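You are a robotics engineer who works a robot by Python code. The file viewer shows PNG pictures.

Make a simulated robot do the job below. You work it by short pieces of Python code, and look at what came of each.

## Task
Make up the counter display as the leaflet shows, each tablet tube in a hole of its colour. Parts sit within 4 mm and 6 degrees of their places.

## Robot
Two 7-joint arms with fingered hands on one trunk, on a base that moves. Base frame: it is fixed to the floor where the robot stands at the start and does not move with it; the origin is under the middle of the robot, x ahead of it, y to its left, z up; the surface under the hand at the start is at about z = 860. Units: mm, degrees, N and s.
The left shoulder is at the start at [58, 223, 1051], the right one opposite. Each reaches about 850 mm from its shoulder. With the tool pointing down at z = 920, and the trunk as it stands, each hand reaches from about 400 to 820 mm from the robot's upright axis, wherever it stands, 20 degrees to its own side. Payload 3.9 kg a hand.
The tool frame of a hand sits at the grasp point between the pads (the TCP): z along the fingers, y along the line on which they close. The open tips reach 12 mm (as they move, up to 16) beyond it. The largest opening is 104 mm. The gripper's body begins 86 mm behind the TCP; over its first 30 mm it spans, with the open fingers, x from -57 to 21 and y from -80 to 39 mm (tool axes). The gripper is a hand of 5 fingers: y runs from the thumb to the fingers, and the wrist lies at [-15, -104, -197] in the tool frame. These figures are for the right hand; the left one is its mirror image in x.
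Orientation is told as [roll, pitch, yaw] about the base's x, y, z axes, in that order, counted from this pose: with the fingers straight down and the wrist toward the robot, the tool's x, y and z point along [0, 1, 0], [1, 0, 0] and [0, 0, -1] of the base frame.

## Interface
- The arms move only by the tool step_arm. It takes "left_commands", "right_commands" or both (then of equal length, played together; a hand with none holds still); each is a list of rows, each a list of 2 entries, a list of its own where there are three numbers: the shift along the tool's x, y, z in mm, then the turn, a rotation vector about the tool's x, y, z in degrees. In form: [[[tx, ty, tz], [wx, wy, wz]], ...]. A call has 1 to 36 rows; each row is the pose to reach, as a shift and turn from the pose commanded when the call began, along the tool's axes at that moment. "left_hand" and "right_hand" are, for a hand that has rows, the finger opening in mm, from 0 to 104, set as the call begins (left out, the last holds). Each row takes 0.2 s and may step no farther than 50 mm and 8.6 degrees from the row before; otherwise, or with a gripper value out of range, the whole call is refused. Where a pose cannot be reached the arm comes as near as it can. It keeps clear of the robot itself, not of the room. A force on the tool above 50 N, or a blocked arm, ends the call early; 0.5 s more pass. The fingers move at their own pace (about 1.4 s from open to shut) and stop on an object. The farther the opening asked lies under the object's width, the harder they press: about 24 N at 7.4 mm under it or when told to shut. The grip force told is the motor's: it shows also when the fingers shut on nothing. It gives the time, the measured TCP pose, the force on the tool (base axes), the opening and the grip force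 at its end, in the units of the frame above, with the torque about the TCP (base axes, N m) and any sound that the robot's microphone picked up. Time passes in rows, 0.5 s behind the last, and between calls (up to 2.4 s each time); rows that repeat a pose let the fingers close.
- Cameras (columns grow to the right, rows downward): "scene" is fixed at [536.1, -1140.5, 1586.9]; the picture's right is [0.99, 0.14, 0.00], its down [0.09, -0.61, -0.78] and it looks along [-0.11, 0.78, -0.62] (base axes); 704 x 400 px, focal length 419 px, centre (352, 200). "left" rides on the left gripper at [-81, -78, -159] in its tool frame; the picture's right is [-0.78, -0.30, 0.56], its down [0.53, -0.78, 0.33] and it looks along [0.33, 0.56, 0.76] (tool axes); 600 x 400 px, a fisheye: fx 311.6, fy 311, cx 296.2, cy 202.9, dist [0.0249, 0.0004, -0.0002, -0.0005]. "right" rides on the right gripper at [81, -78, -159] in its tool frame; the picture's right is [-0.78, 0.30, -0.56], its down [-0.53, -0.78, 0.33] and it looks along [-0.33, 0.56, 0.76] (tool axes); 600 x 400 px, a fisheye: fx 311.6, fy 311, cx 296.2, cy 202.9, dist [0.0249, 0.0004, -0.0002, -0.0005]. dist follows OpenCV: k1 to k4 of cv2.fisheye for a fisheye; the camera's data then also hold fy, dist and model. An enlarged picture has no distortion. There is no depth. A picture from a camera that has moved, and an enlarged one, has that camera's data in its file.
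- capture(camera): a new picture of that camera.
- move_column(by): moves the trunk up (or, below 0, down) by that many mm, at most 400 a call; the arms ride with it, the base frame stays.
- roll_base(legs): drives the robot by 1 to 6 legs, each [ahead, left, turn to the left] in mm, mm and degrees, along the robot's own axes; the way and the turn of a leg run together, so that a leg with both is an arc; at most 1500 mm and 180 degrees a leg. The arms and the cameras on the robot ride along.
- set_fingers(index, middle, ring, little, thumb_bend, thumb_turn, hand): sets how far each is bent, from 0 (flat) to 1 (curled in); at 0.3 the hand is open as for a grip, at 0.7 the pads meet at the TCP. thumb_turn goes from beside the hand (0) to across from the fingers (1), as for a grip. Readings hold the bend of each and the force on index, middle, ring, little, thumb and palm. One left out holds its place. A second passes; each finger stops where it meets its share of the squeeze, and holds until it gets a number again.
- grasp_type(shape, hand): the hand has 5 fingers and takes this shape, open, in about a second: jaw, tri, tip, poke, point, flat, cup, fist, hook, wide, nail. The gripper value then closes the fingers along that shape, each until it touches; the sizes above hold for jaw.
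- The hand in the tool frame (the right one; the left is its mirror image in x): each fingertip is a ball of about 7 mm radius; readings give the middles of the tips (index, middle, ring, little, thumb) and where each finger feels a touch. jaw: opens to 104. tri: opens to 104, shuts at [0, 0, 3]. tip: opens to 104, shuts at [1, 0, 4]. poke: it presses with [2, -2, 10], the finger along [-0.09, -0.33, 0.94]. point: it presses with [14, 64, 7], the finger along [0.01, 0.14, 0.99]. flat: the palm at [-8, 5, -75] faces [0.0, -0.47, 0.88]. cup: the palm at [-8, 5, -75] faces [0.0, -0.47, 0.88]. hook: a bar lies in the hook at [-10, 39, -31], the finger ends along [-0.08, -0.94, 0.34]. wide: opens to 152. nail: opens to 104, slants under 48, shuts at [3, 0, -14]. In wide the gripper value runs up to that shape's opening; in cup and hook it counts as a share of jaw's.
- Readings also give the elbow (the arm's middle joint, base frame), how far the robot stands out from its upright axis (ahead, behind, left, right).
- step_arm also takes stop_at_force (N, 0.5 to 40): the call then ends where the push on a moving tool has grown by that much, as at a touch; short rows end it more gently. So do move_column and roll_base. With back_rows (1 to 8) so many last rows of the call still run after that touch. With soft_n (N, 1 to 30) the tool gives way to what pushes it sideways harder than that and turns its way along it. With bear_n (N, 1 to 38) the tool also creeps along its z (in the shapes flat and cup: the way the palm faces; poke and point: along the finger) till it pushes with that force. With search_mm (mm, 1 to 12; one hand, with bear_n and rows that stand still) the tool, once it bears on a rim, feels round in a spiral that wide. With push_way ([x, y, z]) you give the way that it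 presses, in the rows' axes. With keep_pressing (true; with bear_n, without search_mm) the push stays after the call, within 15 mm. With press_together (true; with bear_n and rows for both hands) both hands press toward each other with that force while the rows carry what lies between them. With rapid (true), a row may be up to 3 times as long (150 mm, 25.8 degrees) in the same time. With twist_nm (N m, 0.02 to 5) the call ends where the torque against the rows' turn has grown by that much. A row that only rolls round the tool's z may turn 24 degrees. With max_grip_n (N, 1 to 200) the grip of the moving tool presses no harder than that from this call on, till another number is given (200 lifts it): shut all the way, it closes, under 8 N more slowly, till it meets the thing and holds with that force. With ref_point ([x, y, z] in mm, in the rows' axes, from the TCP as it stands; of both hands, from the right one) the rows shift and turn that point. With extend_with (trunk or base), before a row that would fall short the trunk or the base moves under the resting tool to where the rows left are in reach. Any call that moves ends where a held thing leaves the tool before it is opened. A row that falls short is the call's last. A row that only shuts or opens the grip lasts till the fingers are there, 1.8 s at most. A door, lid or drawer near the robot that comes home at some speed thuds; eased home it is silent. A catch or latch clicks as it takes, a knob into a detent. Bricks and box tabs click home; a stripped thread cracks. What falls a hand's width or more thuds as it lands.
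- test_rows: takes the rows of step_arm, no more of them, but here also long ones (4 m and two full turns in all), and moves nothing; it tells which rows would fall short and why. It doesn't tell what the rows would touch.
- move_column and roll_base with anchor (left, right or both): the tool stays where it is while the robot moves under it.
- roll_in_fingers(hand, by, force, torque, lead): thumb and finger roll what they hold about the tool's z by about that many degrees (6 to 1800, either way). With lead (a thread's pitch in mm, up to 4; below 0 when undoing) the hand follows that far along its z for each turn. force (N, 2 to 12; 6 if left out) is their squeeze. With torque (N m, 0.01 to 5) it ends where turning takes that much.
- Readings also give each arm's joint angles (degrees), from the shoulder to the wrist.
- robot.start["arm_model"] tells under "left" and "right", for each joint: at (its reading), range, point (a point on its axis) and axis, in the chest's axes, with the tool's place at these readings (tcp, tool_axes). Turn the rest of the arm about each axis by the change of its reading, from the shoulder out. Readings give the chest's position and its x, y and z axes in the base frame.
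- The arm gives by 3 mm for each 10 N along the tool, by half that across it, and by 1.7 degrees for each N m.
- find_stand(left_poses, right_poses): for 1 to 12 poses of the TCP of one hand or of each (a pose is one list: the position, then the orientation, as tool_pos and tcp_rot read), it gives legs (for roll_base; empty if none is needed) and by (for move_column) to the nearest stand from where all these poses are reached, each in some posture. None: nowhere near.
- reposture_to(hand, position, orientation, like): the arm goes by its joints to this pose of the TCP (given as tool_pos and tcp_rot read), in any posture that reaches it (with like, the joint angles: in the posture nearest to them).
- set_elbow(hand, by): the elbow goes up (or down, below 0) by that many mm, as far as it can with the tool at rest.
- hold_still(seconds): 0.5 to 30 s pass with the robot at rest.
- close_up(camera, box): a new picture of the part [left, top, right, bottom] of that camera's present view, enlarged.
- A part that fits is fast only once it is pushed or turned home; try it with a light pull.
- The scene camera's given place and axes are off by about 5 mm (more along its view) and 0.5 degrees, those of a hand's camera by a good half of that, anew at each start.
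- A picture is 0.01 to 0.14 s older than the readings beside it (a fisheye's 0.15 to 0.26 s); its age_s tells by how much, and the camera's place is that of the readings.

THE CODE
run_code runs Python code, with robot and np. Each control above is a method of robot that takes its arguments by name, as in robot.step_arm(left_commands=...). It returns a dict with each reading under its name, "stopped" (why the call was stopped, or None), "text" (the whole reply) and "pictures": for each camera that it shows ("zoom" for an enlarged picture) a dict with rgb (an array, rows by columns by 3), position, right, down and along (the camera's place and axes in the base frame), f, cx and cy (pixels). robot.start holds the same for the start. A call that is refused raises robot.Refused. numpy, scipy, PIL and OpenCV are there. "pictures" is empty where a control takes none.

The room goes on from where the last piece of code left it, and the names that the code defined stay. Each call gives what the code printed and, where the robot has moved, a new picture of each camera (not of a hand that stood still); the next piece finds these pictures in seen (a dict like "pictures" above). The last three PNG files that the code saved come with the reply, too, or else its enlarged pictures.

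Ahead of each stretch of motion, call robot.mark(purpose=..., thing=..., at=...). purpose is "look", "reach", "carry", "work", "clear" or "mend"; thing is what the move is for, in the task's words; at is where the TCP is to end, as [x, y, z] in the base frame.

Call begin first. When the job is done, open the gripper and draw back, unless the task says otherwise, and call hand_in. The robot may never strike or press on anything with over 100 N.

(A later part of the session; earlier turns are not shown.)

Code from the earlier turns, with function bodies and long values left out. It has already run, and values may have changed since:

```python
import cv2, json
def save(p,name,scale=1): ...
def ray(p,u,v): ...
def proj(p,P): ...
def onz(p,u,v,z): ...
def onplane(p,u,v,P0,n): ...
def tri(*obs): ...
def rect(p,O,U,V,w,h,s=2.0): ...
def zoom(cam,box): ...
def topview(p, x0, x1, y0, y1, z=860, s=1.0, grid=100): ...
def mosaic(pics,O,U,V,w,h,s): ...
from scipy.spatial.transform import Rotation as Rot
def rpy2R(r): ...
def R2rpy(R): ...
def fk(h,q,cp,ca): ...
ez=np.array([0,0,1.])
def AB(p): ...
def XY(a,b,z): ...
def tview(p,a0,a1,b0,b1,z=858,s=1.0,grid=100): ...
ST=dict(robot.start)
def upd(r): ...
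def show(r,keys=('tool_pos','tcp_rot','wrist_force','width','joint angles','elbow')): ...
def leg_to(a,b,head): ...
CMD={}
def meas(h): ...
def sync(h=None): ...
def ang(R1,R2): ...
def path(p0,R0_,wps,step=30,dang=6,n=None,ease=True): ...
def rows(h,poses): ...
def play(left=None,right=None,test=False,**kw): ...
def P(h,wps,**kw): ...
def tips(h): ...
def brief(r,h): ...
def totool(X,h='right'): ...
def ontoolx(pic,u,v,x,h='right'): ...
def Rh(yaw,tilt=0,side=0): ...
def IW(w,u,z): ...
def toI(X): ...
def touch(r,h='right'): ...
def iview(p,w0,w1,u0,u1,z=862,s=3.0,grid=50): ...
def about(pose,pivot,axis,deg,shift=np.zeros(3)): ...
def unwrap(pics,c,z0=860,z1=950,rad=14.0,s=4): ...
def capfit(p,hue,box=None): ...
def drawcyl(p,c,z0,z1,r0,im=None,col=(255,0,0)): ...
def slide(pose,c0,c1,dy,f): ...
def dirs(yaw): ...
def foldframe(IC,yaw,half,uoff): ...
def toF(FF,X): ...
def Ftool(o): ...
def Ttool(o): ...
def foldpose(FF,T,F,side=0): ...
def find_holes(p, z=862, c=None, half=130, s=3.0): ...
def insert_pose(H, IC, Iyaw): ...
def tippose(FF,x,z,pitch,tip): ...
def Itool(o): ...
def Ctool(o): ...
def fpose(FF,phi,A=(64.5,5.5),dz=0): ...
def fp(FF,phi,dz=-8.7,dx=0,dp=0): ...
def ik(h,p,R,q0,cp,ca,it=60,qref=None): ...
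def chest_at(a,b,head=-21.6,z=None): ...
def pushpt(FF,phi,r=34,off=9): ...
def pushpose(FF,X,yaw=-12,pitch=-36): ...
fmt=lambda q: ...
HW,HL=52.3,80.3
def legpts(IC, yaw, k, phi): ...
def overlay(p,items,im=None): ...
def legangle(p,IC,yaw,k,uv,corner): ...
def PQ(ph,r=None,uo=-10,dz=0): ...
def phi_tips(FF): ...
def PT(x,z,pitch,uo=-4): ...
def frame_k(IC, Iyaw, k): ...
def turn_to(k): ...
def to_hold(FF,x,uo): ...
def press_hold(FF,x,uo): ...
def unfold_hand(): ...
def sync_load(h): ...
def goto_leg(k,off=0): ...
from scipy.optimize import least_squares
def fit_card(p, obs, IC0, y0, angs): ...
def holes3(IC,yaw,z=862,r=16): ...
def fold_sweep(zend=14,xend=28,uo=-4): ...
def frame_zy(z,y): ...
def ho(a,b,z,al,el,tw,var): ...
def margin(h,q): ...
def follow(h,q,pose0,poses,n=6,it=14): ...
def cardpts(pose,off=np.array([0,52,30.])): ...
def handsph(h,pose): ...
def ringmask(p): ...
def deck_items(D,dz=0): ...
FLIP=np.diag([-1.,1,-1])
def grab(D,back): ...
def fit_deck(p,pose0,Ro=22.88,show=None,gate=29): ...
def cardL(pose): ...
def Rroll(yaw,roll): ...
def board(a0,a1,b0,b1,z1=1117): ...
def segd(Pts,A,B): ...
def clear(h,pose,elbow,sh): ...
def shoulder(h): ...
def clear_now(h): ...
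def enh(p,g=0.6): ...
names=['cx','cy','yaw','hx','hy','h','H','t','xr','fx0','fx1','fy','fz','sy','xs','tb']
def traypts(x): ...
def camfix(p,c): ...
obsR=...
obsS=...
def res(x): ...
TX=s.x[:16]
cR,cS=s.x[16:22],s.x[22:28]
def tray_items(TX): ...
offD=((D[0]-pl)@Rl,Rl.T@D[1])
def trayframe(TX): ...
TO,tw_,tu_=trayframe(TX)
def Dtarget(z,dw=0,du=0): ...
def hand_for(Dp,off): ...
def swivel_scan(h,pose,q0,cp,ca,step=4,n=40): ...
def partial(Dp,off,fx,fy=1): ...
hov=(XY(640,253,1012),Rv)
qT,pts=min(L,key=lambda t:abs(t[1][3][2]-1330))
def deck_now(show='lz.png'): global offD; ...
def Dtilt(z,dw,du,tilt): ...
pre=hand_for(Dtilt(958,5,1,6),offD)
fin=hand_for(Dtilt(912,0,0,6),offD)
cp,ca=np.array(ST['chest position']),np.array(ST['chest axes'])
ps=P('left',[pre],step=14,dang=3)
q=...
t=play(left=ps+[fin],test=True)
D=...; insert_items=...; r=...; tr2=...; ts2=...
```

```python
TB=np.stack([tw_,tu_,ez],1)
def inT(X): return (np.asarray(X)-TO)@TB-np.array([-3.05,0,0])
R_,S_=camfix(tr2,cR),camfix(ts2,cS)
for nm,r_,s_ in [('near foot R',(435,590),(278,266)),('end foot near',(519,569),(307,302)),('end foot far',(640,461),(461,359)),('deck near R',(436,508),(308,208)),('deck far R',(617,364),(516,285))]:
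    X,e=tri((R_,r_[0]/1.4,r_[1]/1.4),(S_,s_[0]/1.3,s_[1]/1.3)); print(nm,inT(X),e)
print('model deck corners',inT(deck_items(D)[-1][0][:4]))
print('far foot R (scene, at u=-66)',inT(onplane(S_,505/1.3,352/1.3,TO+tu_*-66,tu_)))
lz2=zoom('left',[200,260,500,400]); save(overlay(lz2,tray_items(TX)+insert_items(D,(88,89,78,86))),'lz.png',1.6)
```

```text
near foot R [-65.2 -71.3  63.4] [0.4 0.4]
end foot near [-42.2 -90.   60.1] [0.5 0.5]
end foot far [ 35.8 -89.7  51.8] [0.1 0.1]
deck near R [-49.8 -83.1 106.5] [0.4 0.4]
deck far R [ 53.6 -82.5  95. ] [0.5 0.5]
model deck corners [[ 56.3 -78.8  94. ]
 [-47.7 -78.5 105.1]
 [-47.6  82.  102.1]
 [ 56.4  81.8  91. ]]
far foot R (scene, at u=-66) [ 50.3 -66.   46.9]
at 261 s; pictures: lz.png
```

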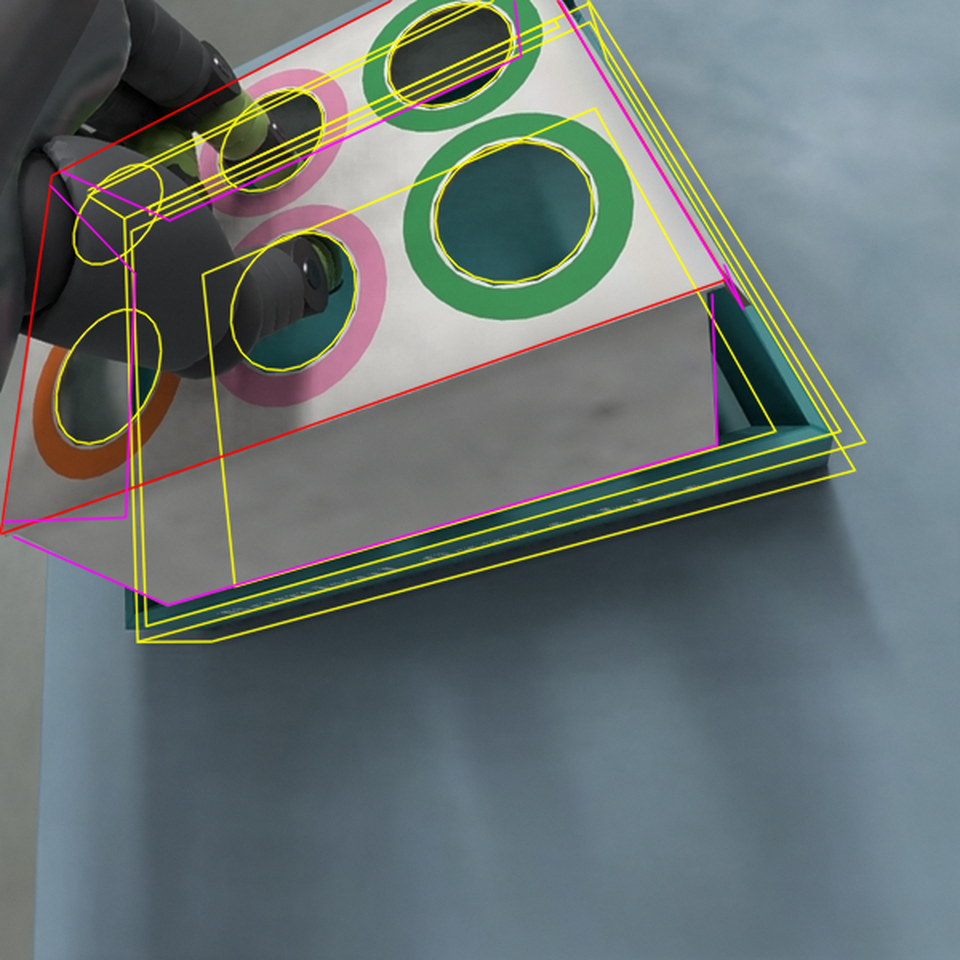

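```python
p,R=CMD['left']; dxy=tw_*7+tu_*4.5
ps=[(p+dxy*f-ez*d,R) for f,d in((0.5,1),(1,4),(1,11),(1,19),(1,26),(0.95,30),(0.92,31),(0.92,31))]
r=play(left=ps); brief(r,'left'); print(AB(r['left_elbow']),clear_now('left')); D=deck_now()
tr2=zoom('right',[20,80,170,230]); ts2=zoom('scene',[405,110,505,195])
save(overlay(camfix(tr2,cR),tray_items(TX)[:1]),'tr.png',1.4); save(overlay(camfix(ts2,cS),tray_items(TX)[:1]),'ts.png',1.3)
```

```text
stopped: None | t 263.1 | pos [699.7, 2.6, 921.9] rot [-8.2, -8.8, -17.3] F [-0.1, -0.1, 0.2] T [-0.01, 0.0, 0.01] w 5.7 ff [0.1, 0.0, 0.0, 0.0, 0.1, 0.0]
    ["left joints allow a turn about the tool's z of: [30.0, -110.0]"]
[ 296.4  444.4 1247.2] {'own': (95, 39, 137), 'mill': (551, 286, 206)}
fit 0.27 in tool [-1.5  0.4 -4.7] [17.5  8.2  3.4] | in tray (w,u,z) [ 7.4  5.8 66.7] rot (about -u,w,z) [-8.4  0.1 -0.2]
at 263 s; pictures: scene, left, lz.png, tr.png, ts.png
```

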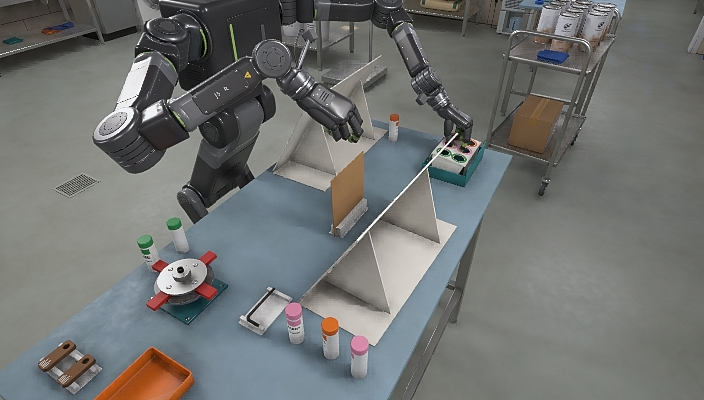

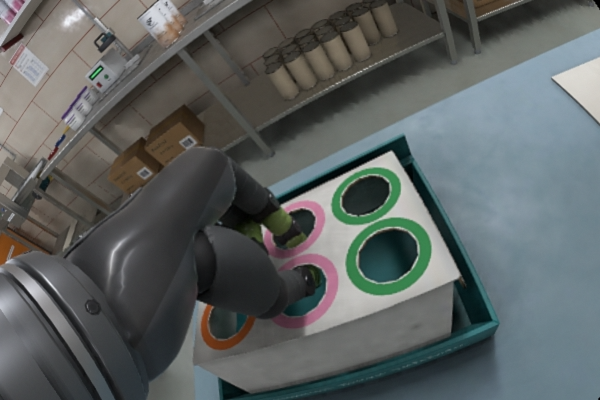

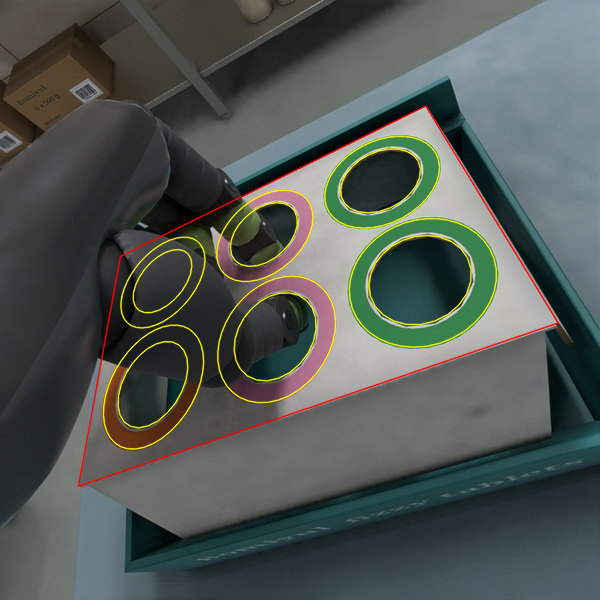

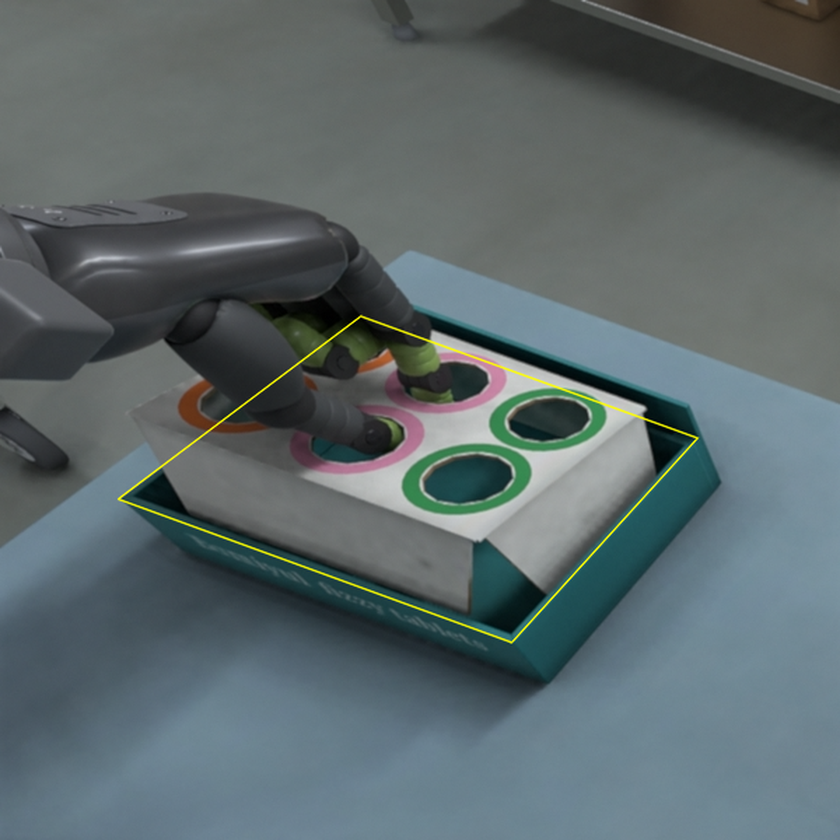

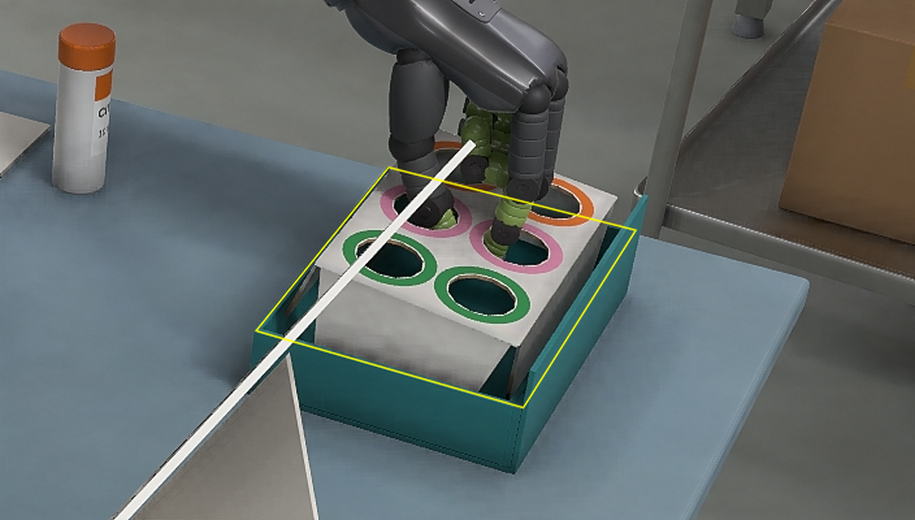

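```python
p,R=CMD['left']
ps=[about((p,R),p,tu_,6*f,-tw_*7.5*g-tu_*2*g-ez*d) for f,g,d in((0.05,0.1,3),(0.2,0.3,7),(0.45,0.55,11),(0.7,0.8,15),(0.92,0.95,18),(1,1,19),(1,1,19))]
print(R2rpy(ps[-1][1]))
r=play(left=ps); brief(r,'left'); print(AB(r['left_elbow']),clear_now('left')); D=deck_now()
tr2=zoom('right',[20,80,170,230]); ts2=zoom('scene',[405,110,505,195])
fin_it=[(x,(255,0,0)) for x,c in deck_items(Dtarget(908.7))[-1:]]
save(overlay(camfix(tr2,cR),tray_items(TX)[:1]+fin_it),'tr.png',1.4); save(overlay(camfix(ts2,cS),tray_items(TX)[:1]+fin_it),'ts.png',1.3)
```

```text
[ -7.8  -2.5 -17.4]
stopped: None | t 265.0 | pos [692.1, 2.7, 903.3] rot [-7.5, -2.7, -17.2] F [0.4, -0.1, 0.2] T [0.01, 0.0, 0.01] w 6.2 ff [0.1, 0.8, 0.1, 0.0, 0.0, 0.1]
    ["left joints allow a turn about the tool's z of: [10.0, -100.0]"]
[ 306.8  431.2 1249.5] {'own': (89, 44, 149), 'mill': (536, 277, 198)}
fit 0.24 in tool [ -2.8   7.4 -19.2] [9.3 7.7 4.2] | in tray (w,u,z) [ 7.1  4.2 63.1] rot (about -u,w,z) [-6.3  0.  -0.3]
at 265 s; pictures: scene, left, lz.png, tr.png, ts.png
```

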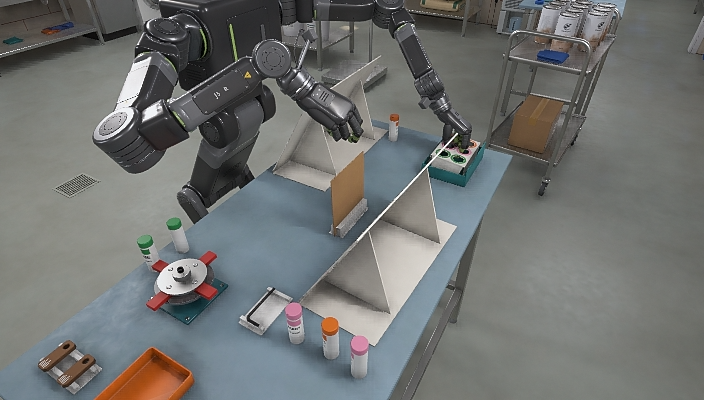

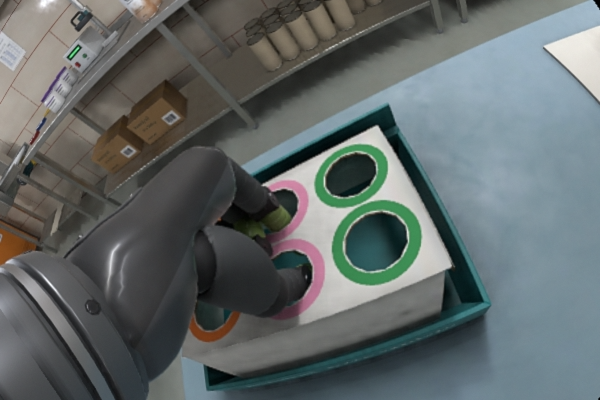

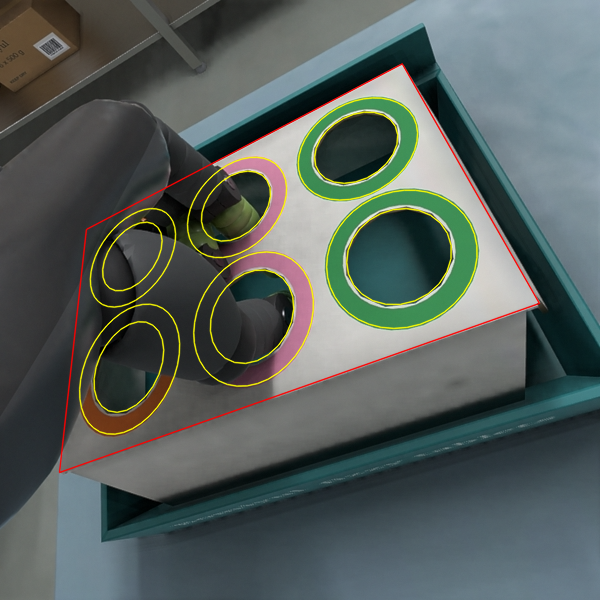

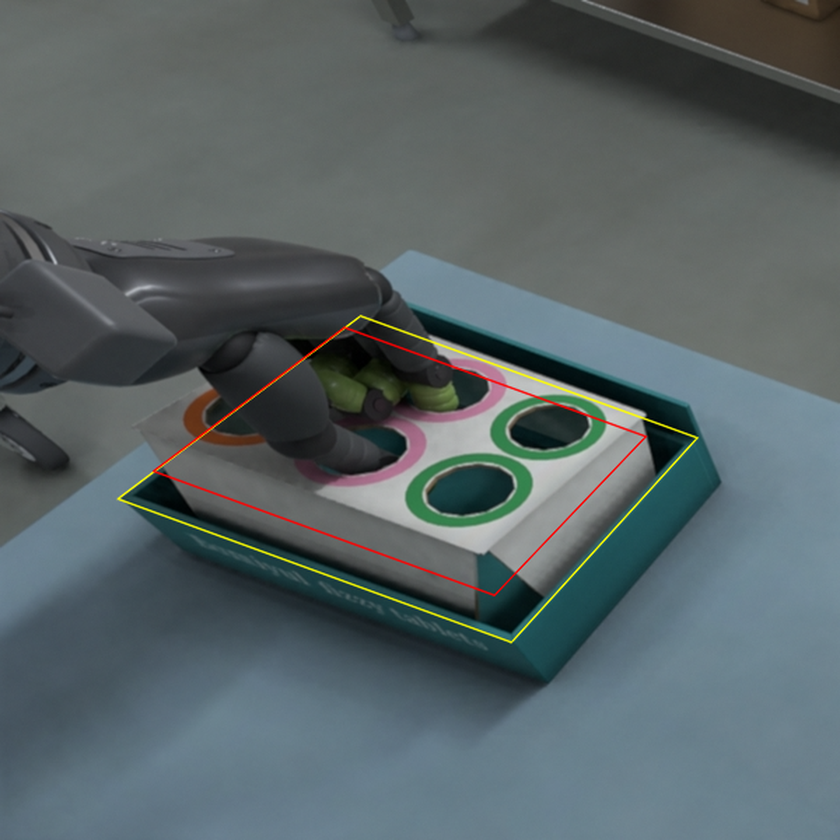

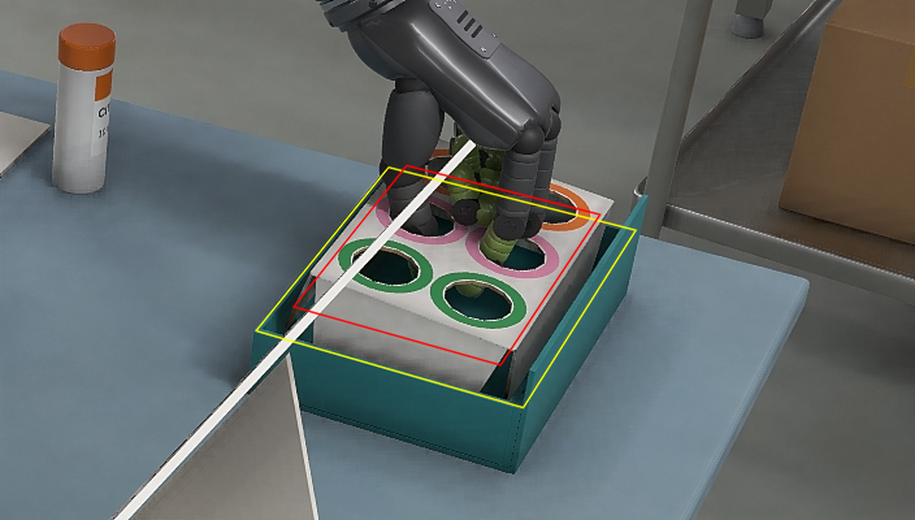

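```python
p,R=CMD['left']; robot.mark(purpose='work',thing='press the insert home in the tray',at=(p-ez*16).tolist())
ps=[about((p,R),p,tu_,2.5*min(1,d/12),-ez*d) for d in(3,6,9,12,15,17,18.5)]
r=play(left=ps,stop_at_force=5); brief(r,'left'); touch(r,'left'); print(AB(r['left_elbow']),clear_now('left')); D=deck_now()
tr2=zoom('right',[20,80,170,230]); ts2=zoom('scene',[405,110,505,195])
save(overlay(camfix(tr2,cR),tray_items(TX)[:1]+fin_it),'tr.png',1.4); save(overlay(camfix(ts2,cS),tray_items(TX)[:1]+fin_it),'ts.png',1.3)
```

```text
stopped: stopped in row 7 (left hand): the force on the tool changed by as much as was asked; the commanded pose now lies on the row's line, as far along as the tool got | t 267.5 | pos [691.9, 3.3, 887.5] rot [-7.6, -0.7, -17.0] F [1.4, -0.7, 1.3] T [-0.01, -0.06, 0.01] w 6.2 ff [0.0, 1.2, 0.0, 0.0, 0.1, 0.0]
    ["left joints allow a turn about the tool's z of: [10.0, -90.0]", "stopped in row 7 (left hand): the force on the tool changed by as much as was asked; the commanded pose now lies on the row's line, as far along as the tool got"]
   touch [None, [9.8, 29.9, -23.8], None, None, None] 
   tips [[-1.6, 9.5, 3.8], [9.3, -4.2, -46.4], [25.0, -6.6, -56.0], [35.5, -7.5, -61.4], [-0.5, -10.5, 2.4]] grip 0.1 bend [0.66, 0.93, 0.95, 0.96, 0.68, 1.0]
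[ 313.3  418.8 1246.3] {'own': (81, 42, 157), 'mill': (522, 274, 194)}
fit 0.22 in tool [ -2.2   3.5 -18.4] [1.5 7.4 5. ] | in tray (w,u,z) [ 3.5  4.9 46.1] rot (about -u,w,z) [-0.5 -0.2 -0.4]
at 267 s; pictures: scene, left, lz.png, tr.png, ts.png
```

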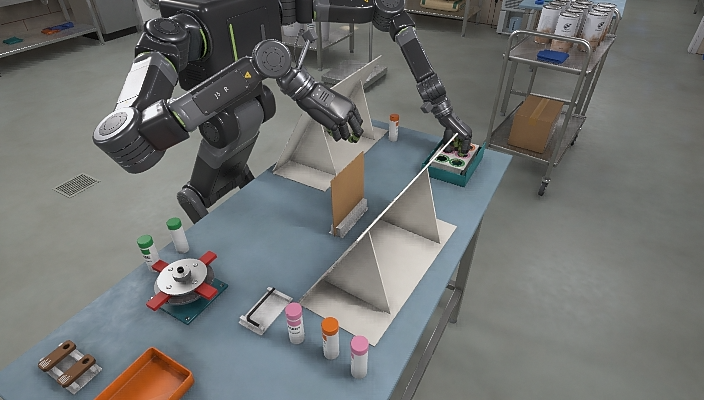

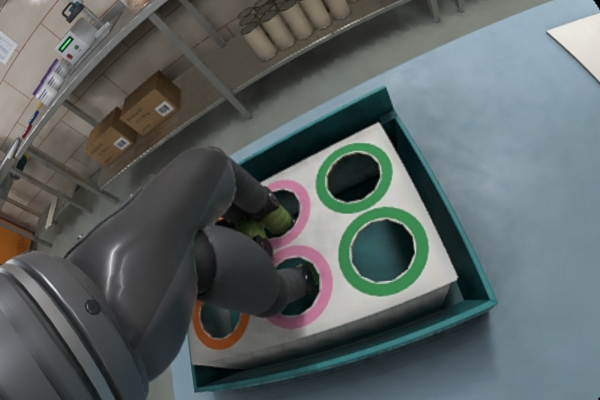

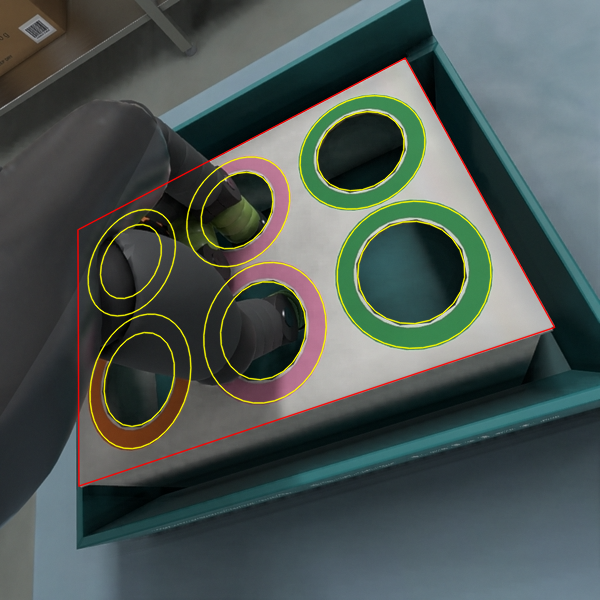

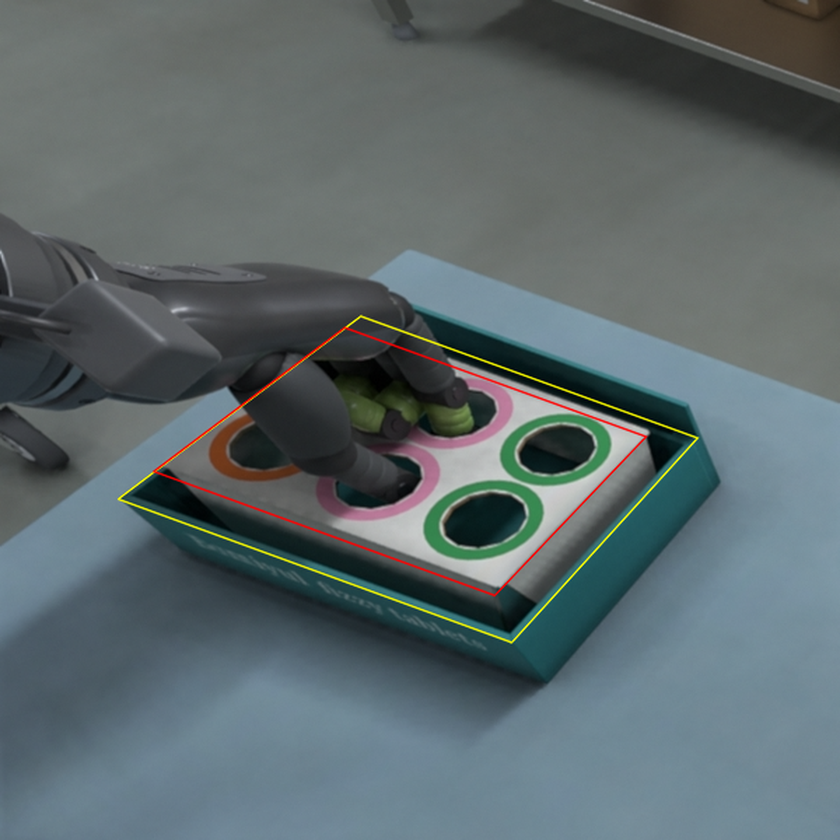

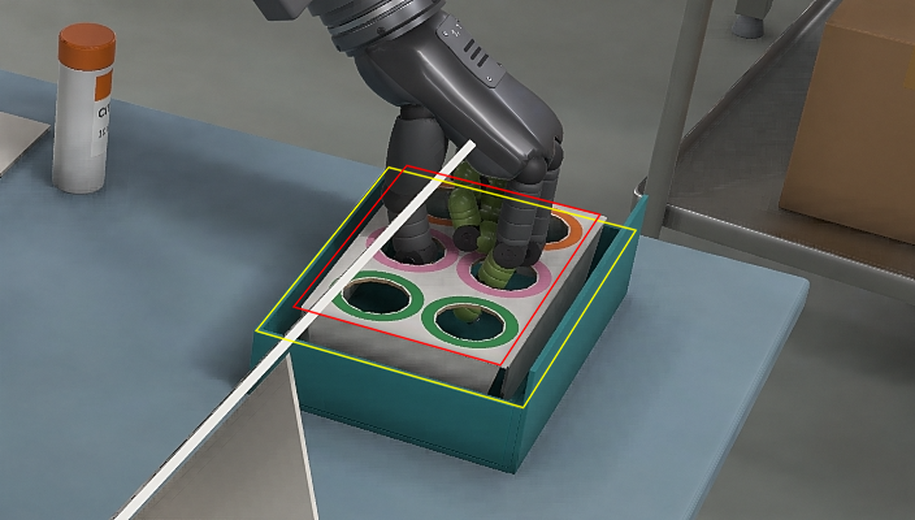

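```python
la=zoom('left',[170,70,510,400]); save(la,'la.png',1.7)
lb=zoom('left',[400,240,520,360]); save(enh(lb),'lb.png'); lc=zoom('left',[330,70,450,190]); save(enh(lc),'lc.png')
```

```text
at 267 s; pictures: la.png, lb.png, lc.png
```

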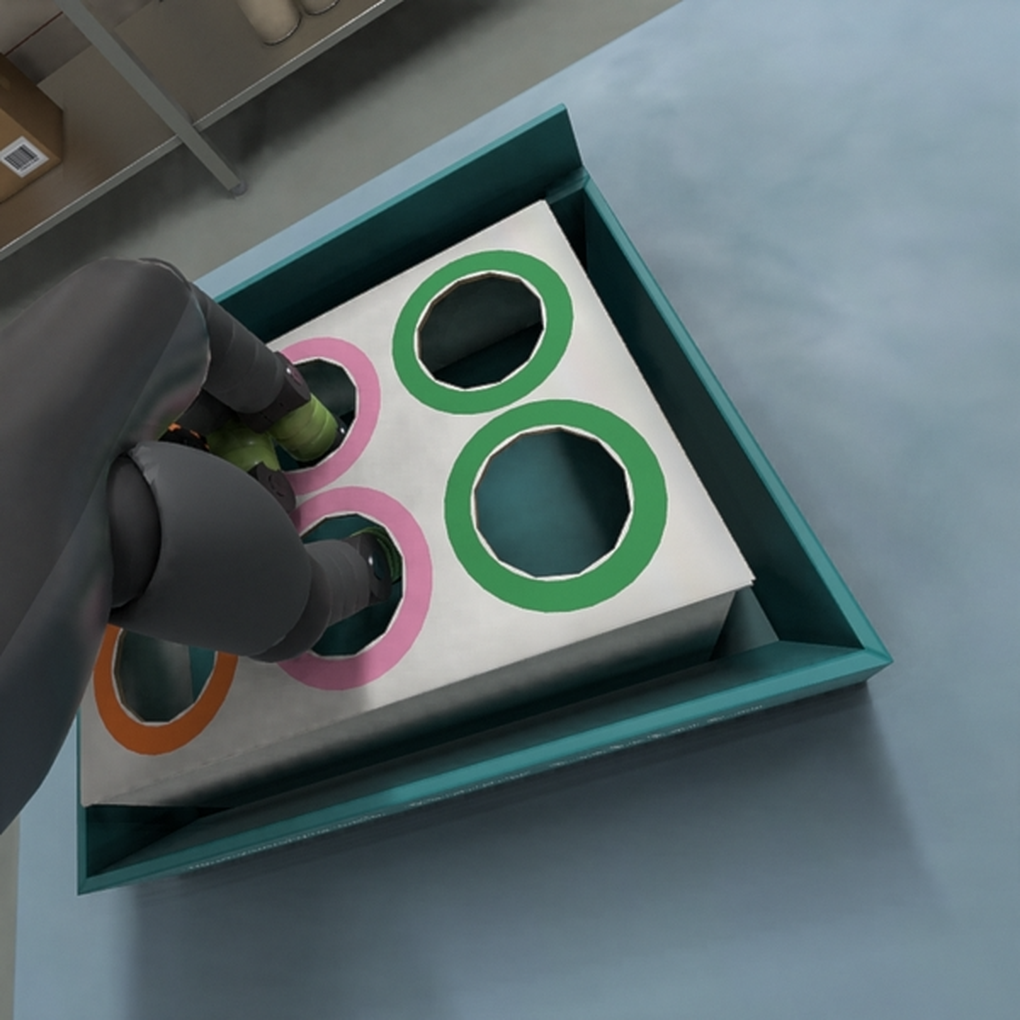

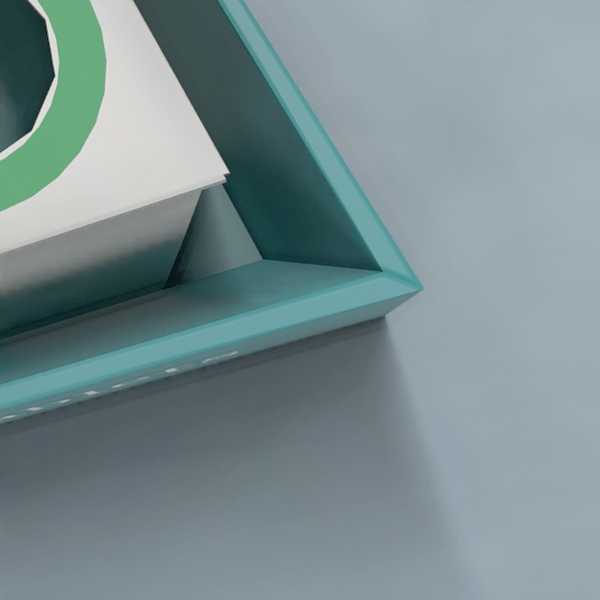

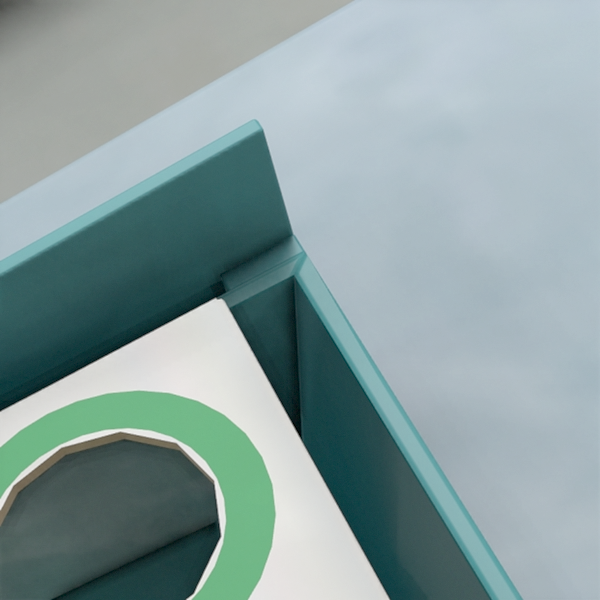

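```python
ra=zoom('right',[35,120,145,230]); save(enh(ra,0.8),'ra.png',1.7); sa=zoom('scene',[415,135,495,190]); save(sa,'sa.png',1.5)
```

```text
at 267 s; pictures: ra.png, sa.png
```

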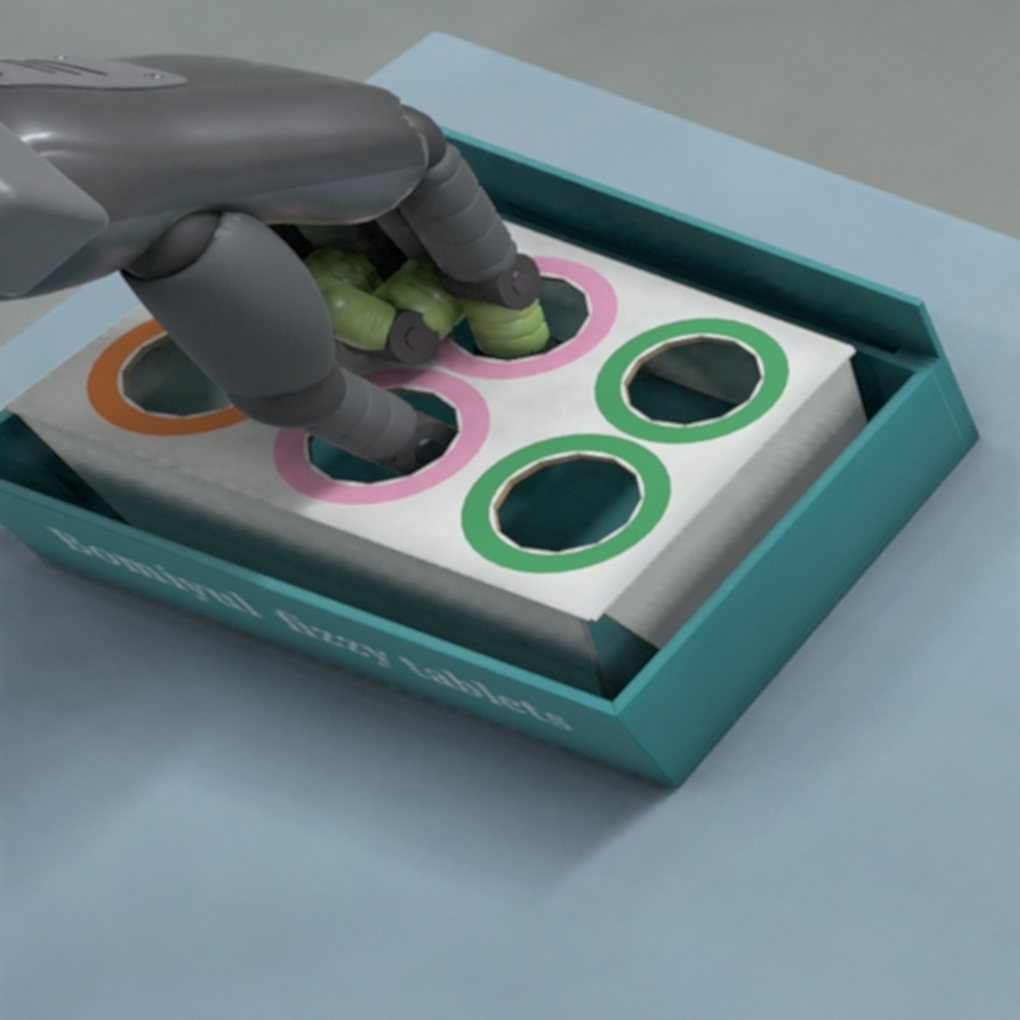

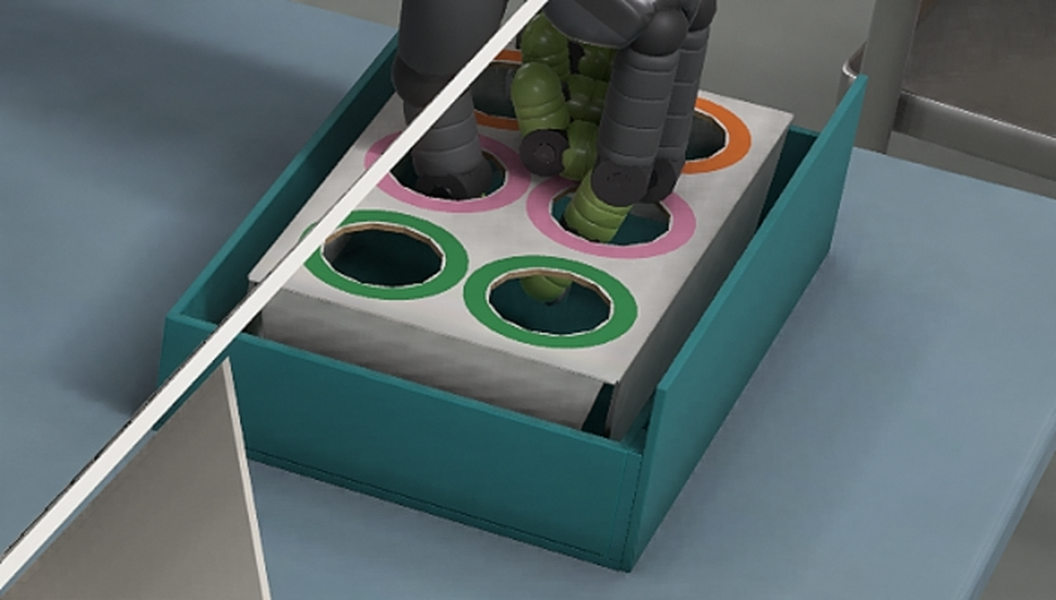

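```python
obsL=[(la,'FLt',78/1.7,894/1.7),(lb,'FRt',424,289),(lb,'FRi',381,271),(lb,'FRb',385,318),(lb,'FRf',263,259),(lc,'BRHf',261,126),(lc,'BRHb',256,119),(lc,'BRm',293,234),(lc,'BRi',295,276),(lc,'SRb',220,277),
      (lb,'dNR',229,174),(lc,'dFR',222,296),(la,'dNL',84/1.7,804/1.7)]
obsR2=[(ra,k,u/1.7,v/1.7) for k,u,v in[('FRt',617,714),('FRb',677,788),('BRb',980,435),('BRHf',919,305),('dNR',596,619),('dFR',856,350),('dNL',4,406)]]
obsS2=[(sa,k,u/1.5,v/1.5) for k,u,v in[('FRt',166,317),('BRb',630,572),('BRHb',665,391),('BLHb',868,77),('dNR',249,277),('dFR',615,383),('dFL',793,114)]]
def allpts(x):
    Tp=traypts(x[:16]); w,u=dirs(x[2]); dw,du,dz,dyaw,hl,hw=x[34:40]; w2,u2=dirs(x[2]+dyaw)
    c=np.array([x[0],x[1],860.])+w*((x[9]+x[10])/2+dw)+u*du+ez*dz
    Tp.update(dNR=c-w2*hw-u2*hl,dFR=c+w2*hw-u2*hl,dNL=c-w2*hw+u2*hl,dFL=c+w2*hw+u2*hl); return Tp
def res(x):
    Tp=allpts(x); out=[]
    for ob,c in((obsR+obsR2,x[16:22]),(obsS+obsS2,x[22:28]),(obsL,x[28:34])):
        for p,k,u,v in ob: out+=list((proj(camfix(p,c),Tp[k])-[u,v])/p['f']*np.linalg.norm(Tp[k]-p['position'])/0.4)
    return np.r_[out,x[16:19]/2.5,x[19:22]/0.25,x[22:25]/5,x[25:28]/0.5,x[28:31]/2.5,x[31:34]/0.25,(x[12]-2.5)/0.5]
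s=least_squares(res,np.r_[TX,cR,cS,np.zeros(6),4,1,47,0,80.3,52.3],loss='soft_l1')
print(dict(zip(names,s.x[:16].round(1).tolist()))); print('cR',s.x[16:22],'cS',s.x[22:28],'cL',s.x[28:34]); print('deck dw,du,z,yaw,hl,hw',s.x[34:40],'max res',np.abs(s.fun[:-19]).max()*0.4)
TX,cR,cS,cL=s.x[:16],s.x[16:22],s.x[22:28],s.x[28:34]; TO,tw_,tu_=trayframe(TX); TB=np.stack([tw_,tu_,ez],1); WC=(TX[9]+TX[10])/2; print(WC,(-TX[3]+TX[7]+TX[8])/2)
D2,_,e=fit_deck(camfix(la,cL),D); print((D2[0]-TO)@TB-[WC,0,0])
D2,_,e=fit_deck(camfix(ra,cR),D2); print((D2[0]-TO)@TB-[WC,0,0])
```

```text
{'cx': 693.7, 'cy': 0.8, 'yaw': -21.9, 'hx': 68.9, 'hy': 93.5, 'h': 37.3, 'H': 59.1, 't': 3.0, 'xr': 59.4, 'fx0': -56.9, 'fx1': 50.9, 'fy': 81.7, 'fz': 2.4, 'sy': 81.6, 'xs': 62.9, 'tb': 2.3}
cR [-0.1  2.  -1.1 -0.1  0.  -0.3] cS [ 3.4 -0.9  2.   0.4  0.3 -0.2] cL [-0.9 -1.8  1.8  0.1 -0.3  0.2]
deck dw,du,z,yaw,hl,hw [ 3.8  0.9 47.7  0.  80.6 52. ] max res 1.4965821593449444
-3.0291766395567343 -3.266209434475474
[ 4.   1.2 48.4]
[ 4.5  2.1 47.5]
at 267 s; pictures: none, as the robot has not moved
```

```python
def tray_from(p,obs,TX0):
    def res(x):
        X=TX0.copy(); X[:3]=x; Tp=traypts(X); return np.concatenate([proj(p,Tp[k])-[u,v] for k,u,v in obs])
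    s=least_squares(res,TX0[:3]); X=TX0.copy(); X[:3]=s.x; return X,np.abs(s.fun).max()
def teal(p):
    hsv=cv2.cvtColor(p['rgb'],cv2.COLOR_RGB2HSV).astype(int); return (abs(hsv[...,0]-91)<9)&(hsv[...,1]>115)
sync('left'); p,R=CMD['left']; robot.mark(purpose='work',thing='centre the insert in the tray',at=(p-tw_*14).tolist())
ps=[(p+ez*1.5*min(1,f*3)-tw_*14*f-tu_*2*f,R) for f in(0.15,0.35,0.6,0.82,0.95,1,1,1,1)]
r=play(left=ps,stop_at_force=5); brief(r,'left'); touch(r,'left'); print(clear_now('left'))
la=zoom('left',[170,70,510,400]); D,_,e=fit_deck(camfix(la,cL),Dtarget(908,-5),gate=34); D,_,e=fit_deck(camfix(la,cL),D); print(e,(D[0]-TO)@TB-[WC,0,0],np.degrees(Rot.from_matrix(Dtarget(0)[1].T@D[1]).as_rotvec()))
save(overlay(camfix(la,cL),tray_items(TX)[:2]+deck_items(D)),'la.png',1.4)
sa=zoom('scene',[415,135,495,190]); save(overlay(camfix(sa,cS),tray_items(TX)[:1]+[(x,(255,0,0)) for x,c in deck_items(Dtarget(907.7))[-1:]]),'sa.png',1.3)
```

```text
stopped: None | t 269.4 | pos [679.1, 5.5, 888.2] rot [-7.9, -0.1, -17.1] F [0.3, -0.3, 0.5] T [0.0, -0.03, 0.04] w 4.8 ff [0.0, 0.0, 0.0, 0.0, 0.0, 0.1]
    ["left joints allow a turn about the tool's z of: [10.0, -100.0]"]
   touch None 
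   tips [[-1.6, 9.5, 3.8], [9.3, -4.2, -46.4], [25.0, -6.6, -56.0], [35.5, -7.5, -61.4], [-0.5, -10.5, 2.4]] grip 0.0 bend [0.66, 0.93, 0.95, 0.96, 0.68, 1.0]
{'own': (85, 37, 146), 'mill': (534, 276, 196)}
0.28113814751083555 [-5.8  0.9 49.4] [ 0.   0.2 -0.7]
at 269 s; pictures: scene, left, la.png, sa.png
```

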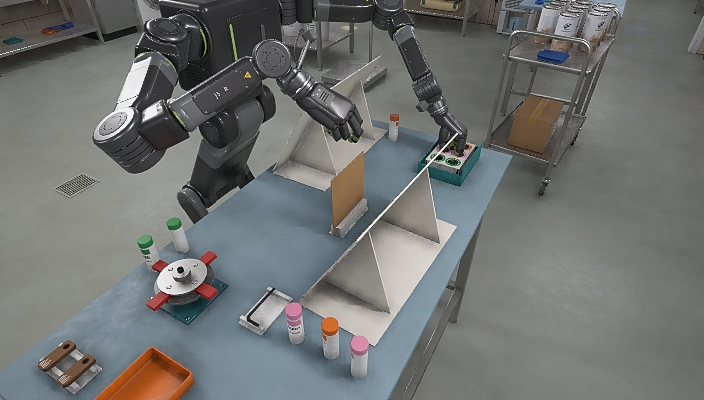

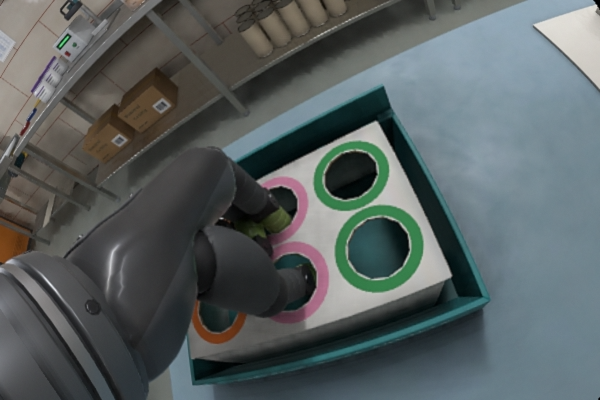

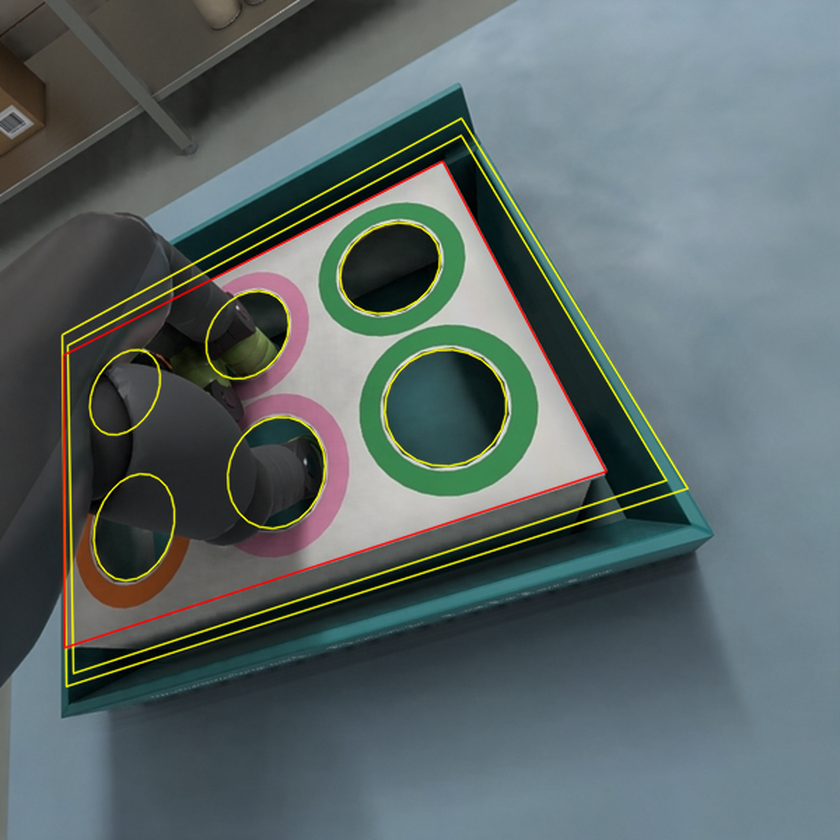

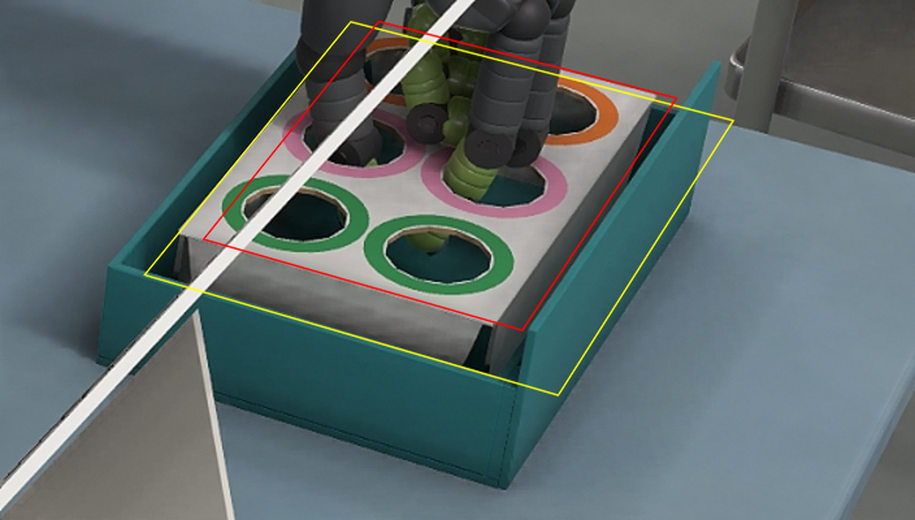

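```python
lb=zoom('left',[400,240,520,360]); lc=zoom('left',[330,70,450,190])
def edge_fit(pics,TX0,show=None):
    # refine the tray's x, y, yaw on the outline of its teal silhouette
    segs=[('FLt','FRt'),('FRt','BRm'),('BRHb','BLHb'),('BRHf','BRm'),('FRb','BRb'),('FLb','FRb'),('FRt','FRb'),('BRb','BRHb'),('FLt','BLm'),('FLt','FLb')]
    E=[]
    for p in pics:
        m=cv2.morphologyEx(teal(p).astype(np.uint8),cv2.MORPH_OPEN,np.ones((3,3)))
        E.append(m)
    return E
obs=[(la,'FLt',62/1.4,717/1.4),(la,'FRt',713/1.4,535/1.4),(la,'BRHb',459/1.4,83/1.4),(sa,'FRt',108/1.3,264/1.3),(sa,'BRb',507/1.3,489/1.3),(sa,'BLHb',721/1.3,62/1.3),(sa,'FRb',96/1.3,361/1.3)]
def tray_fit(obs,TX0):
    def res(x):
        X=TX0.copy(); X[:3]=x; Tp=traypts(X); return np.concatenate([(proj(p,Tp[k])-[u,v])/p['f']*np.linalg.norm(Tp[k]-p['position']) for p,k,u,v in obs])
    s=least_squares(res,TX0[:3]); X=TX0.copy(); X[:3]=s.x; print('tray',s.x.round(1),'max res mm',np.abs(s.fun).max().round(2)); return X
def set_tray(X):
    global TX,TO,tw_,tu_,TB,WC
    TX=X; TO,tw_,tu_=trayframe(TX); TB=np.stack([tw_,tu_,ez],1); WC=(TX[9]+TX[10])/2
set_tray(tray_fit([(camfix(p,cL if p is la else cS),k,u,v) for p,k,u,v in obs],TX))
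def relD(D): return ((D[0]-TO)@TB-[WC,0,0]).round(1),np.degrees(Rot.from_matrix(Dtarget(0)[1].T@D[1]).as_rotvec()).round(1)
print(relD(D),AB(TO))
D2,_,e=fit_deck(camfix(sa,cS),D); print(relD(D2),e)
```

```text
tray [684.1   4.1 -22.7] max res mm 1.57
(array([ 4.2,  1.4, 49.4]), array([0. , 0.3, 0.1])) [634.6 255.6 860. ]
(array([ 2.2,  0.6, 47.8]), array([ 0.2, -0.2, -0. ])) 0.48699621095328527
at 269 s; pictures: 464_zoom.png, 465_zoom.png
```

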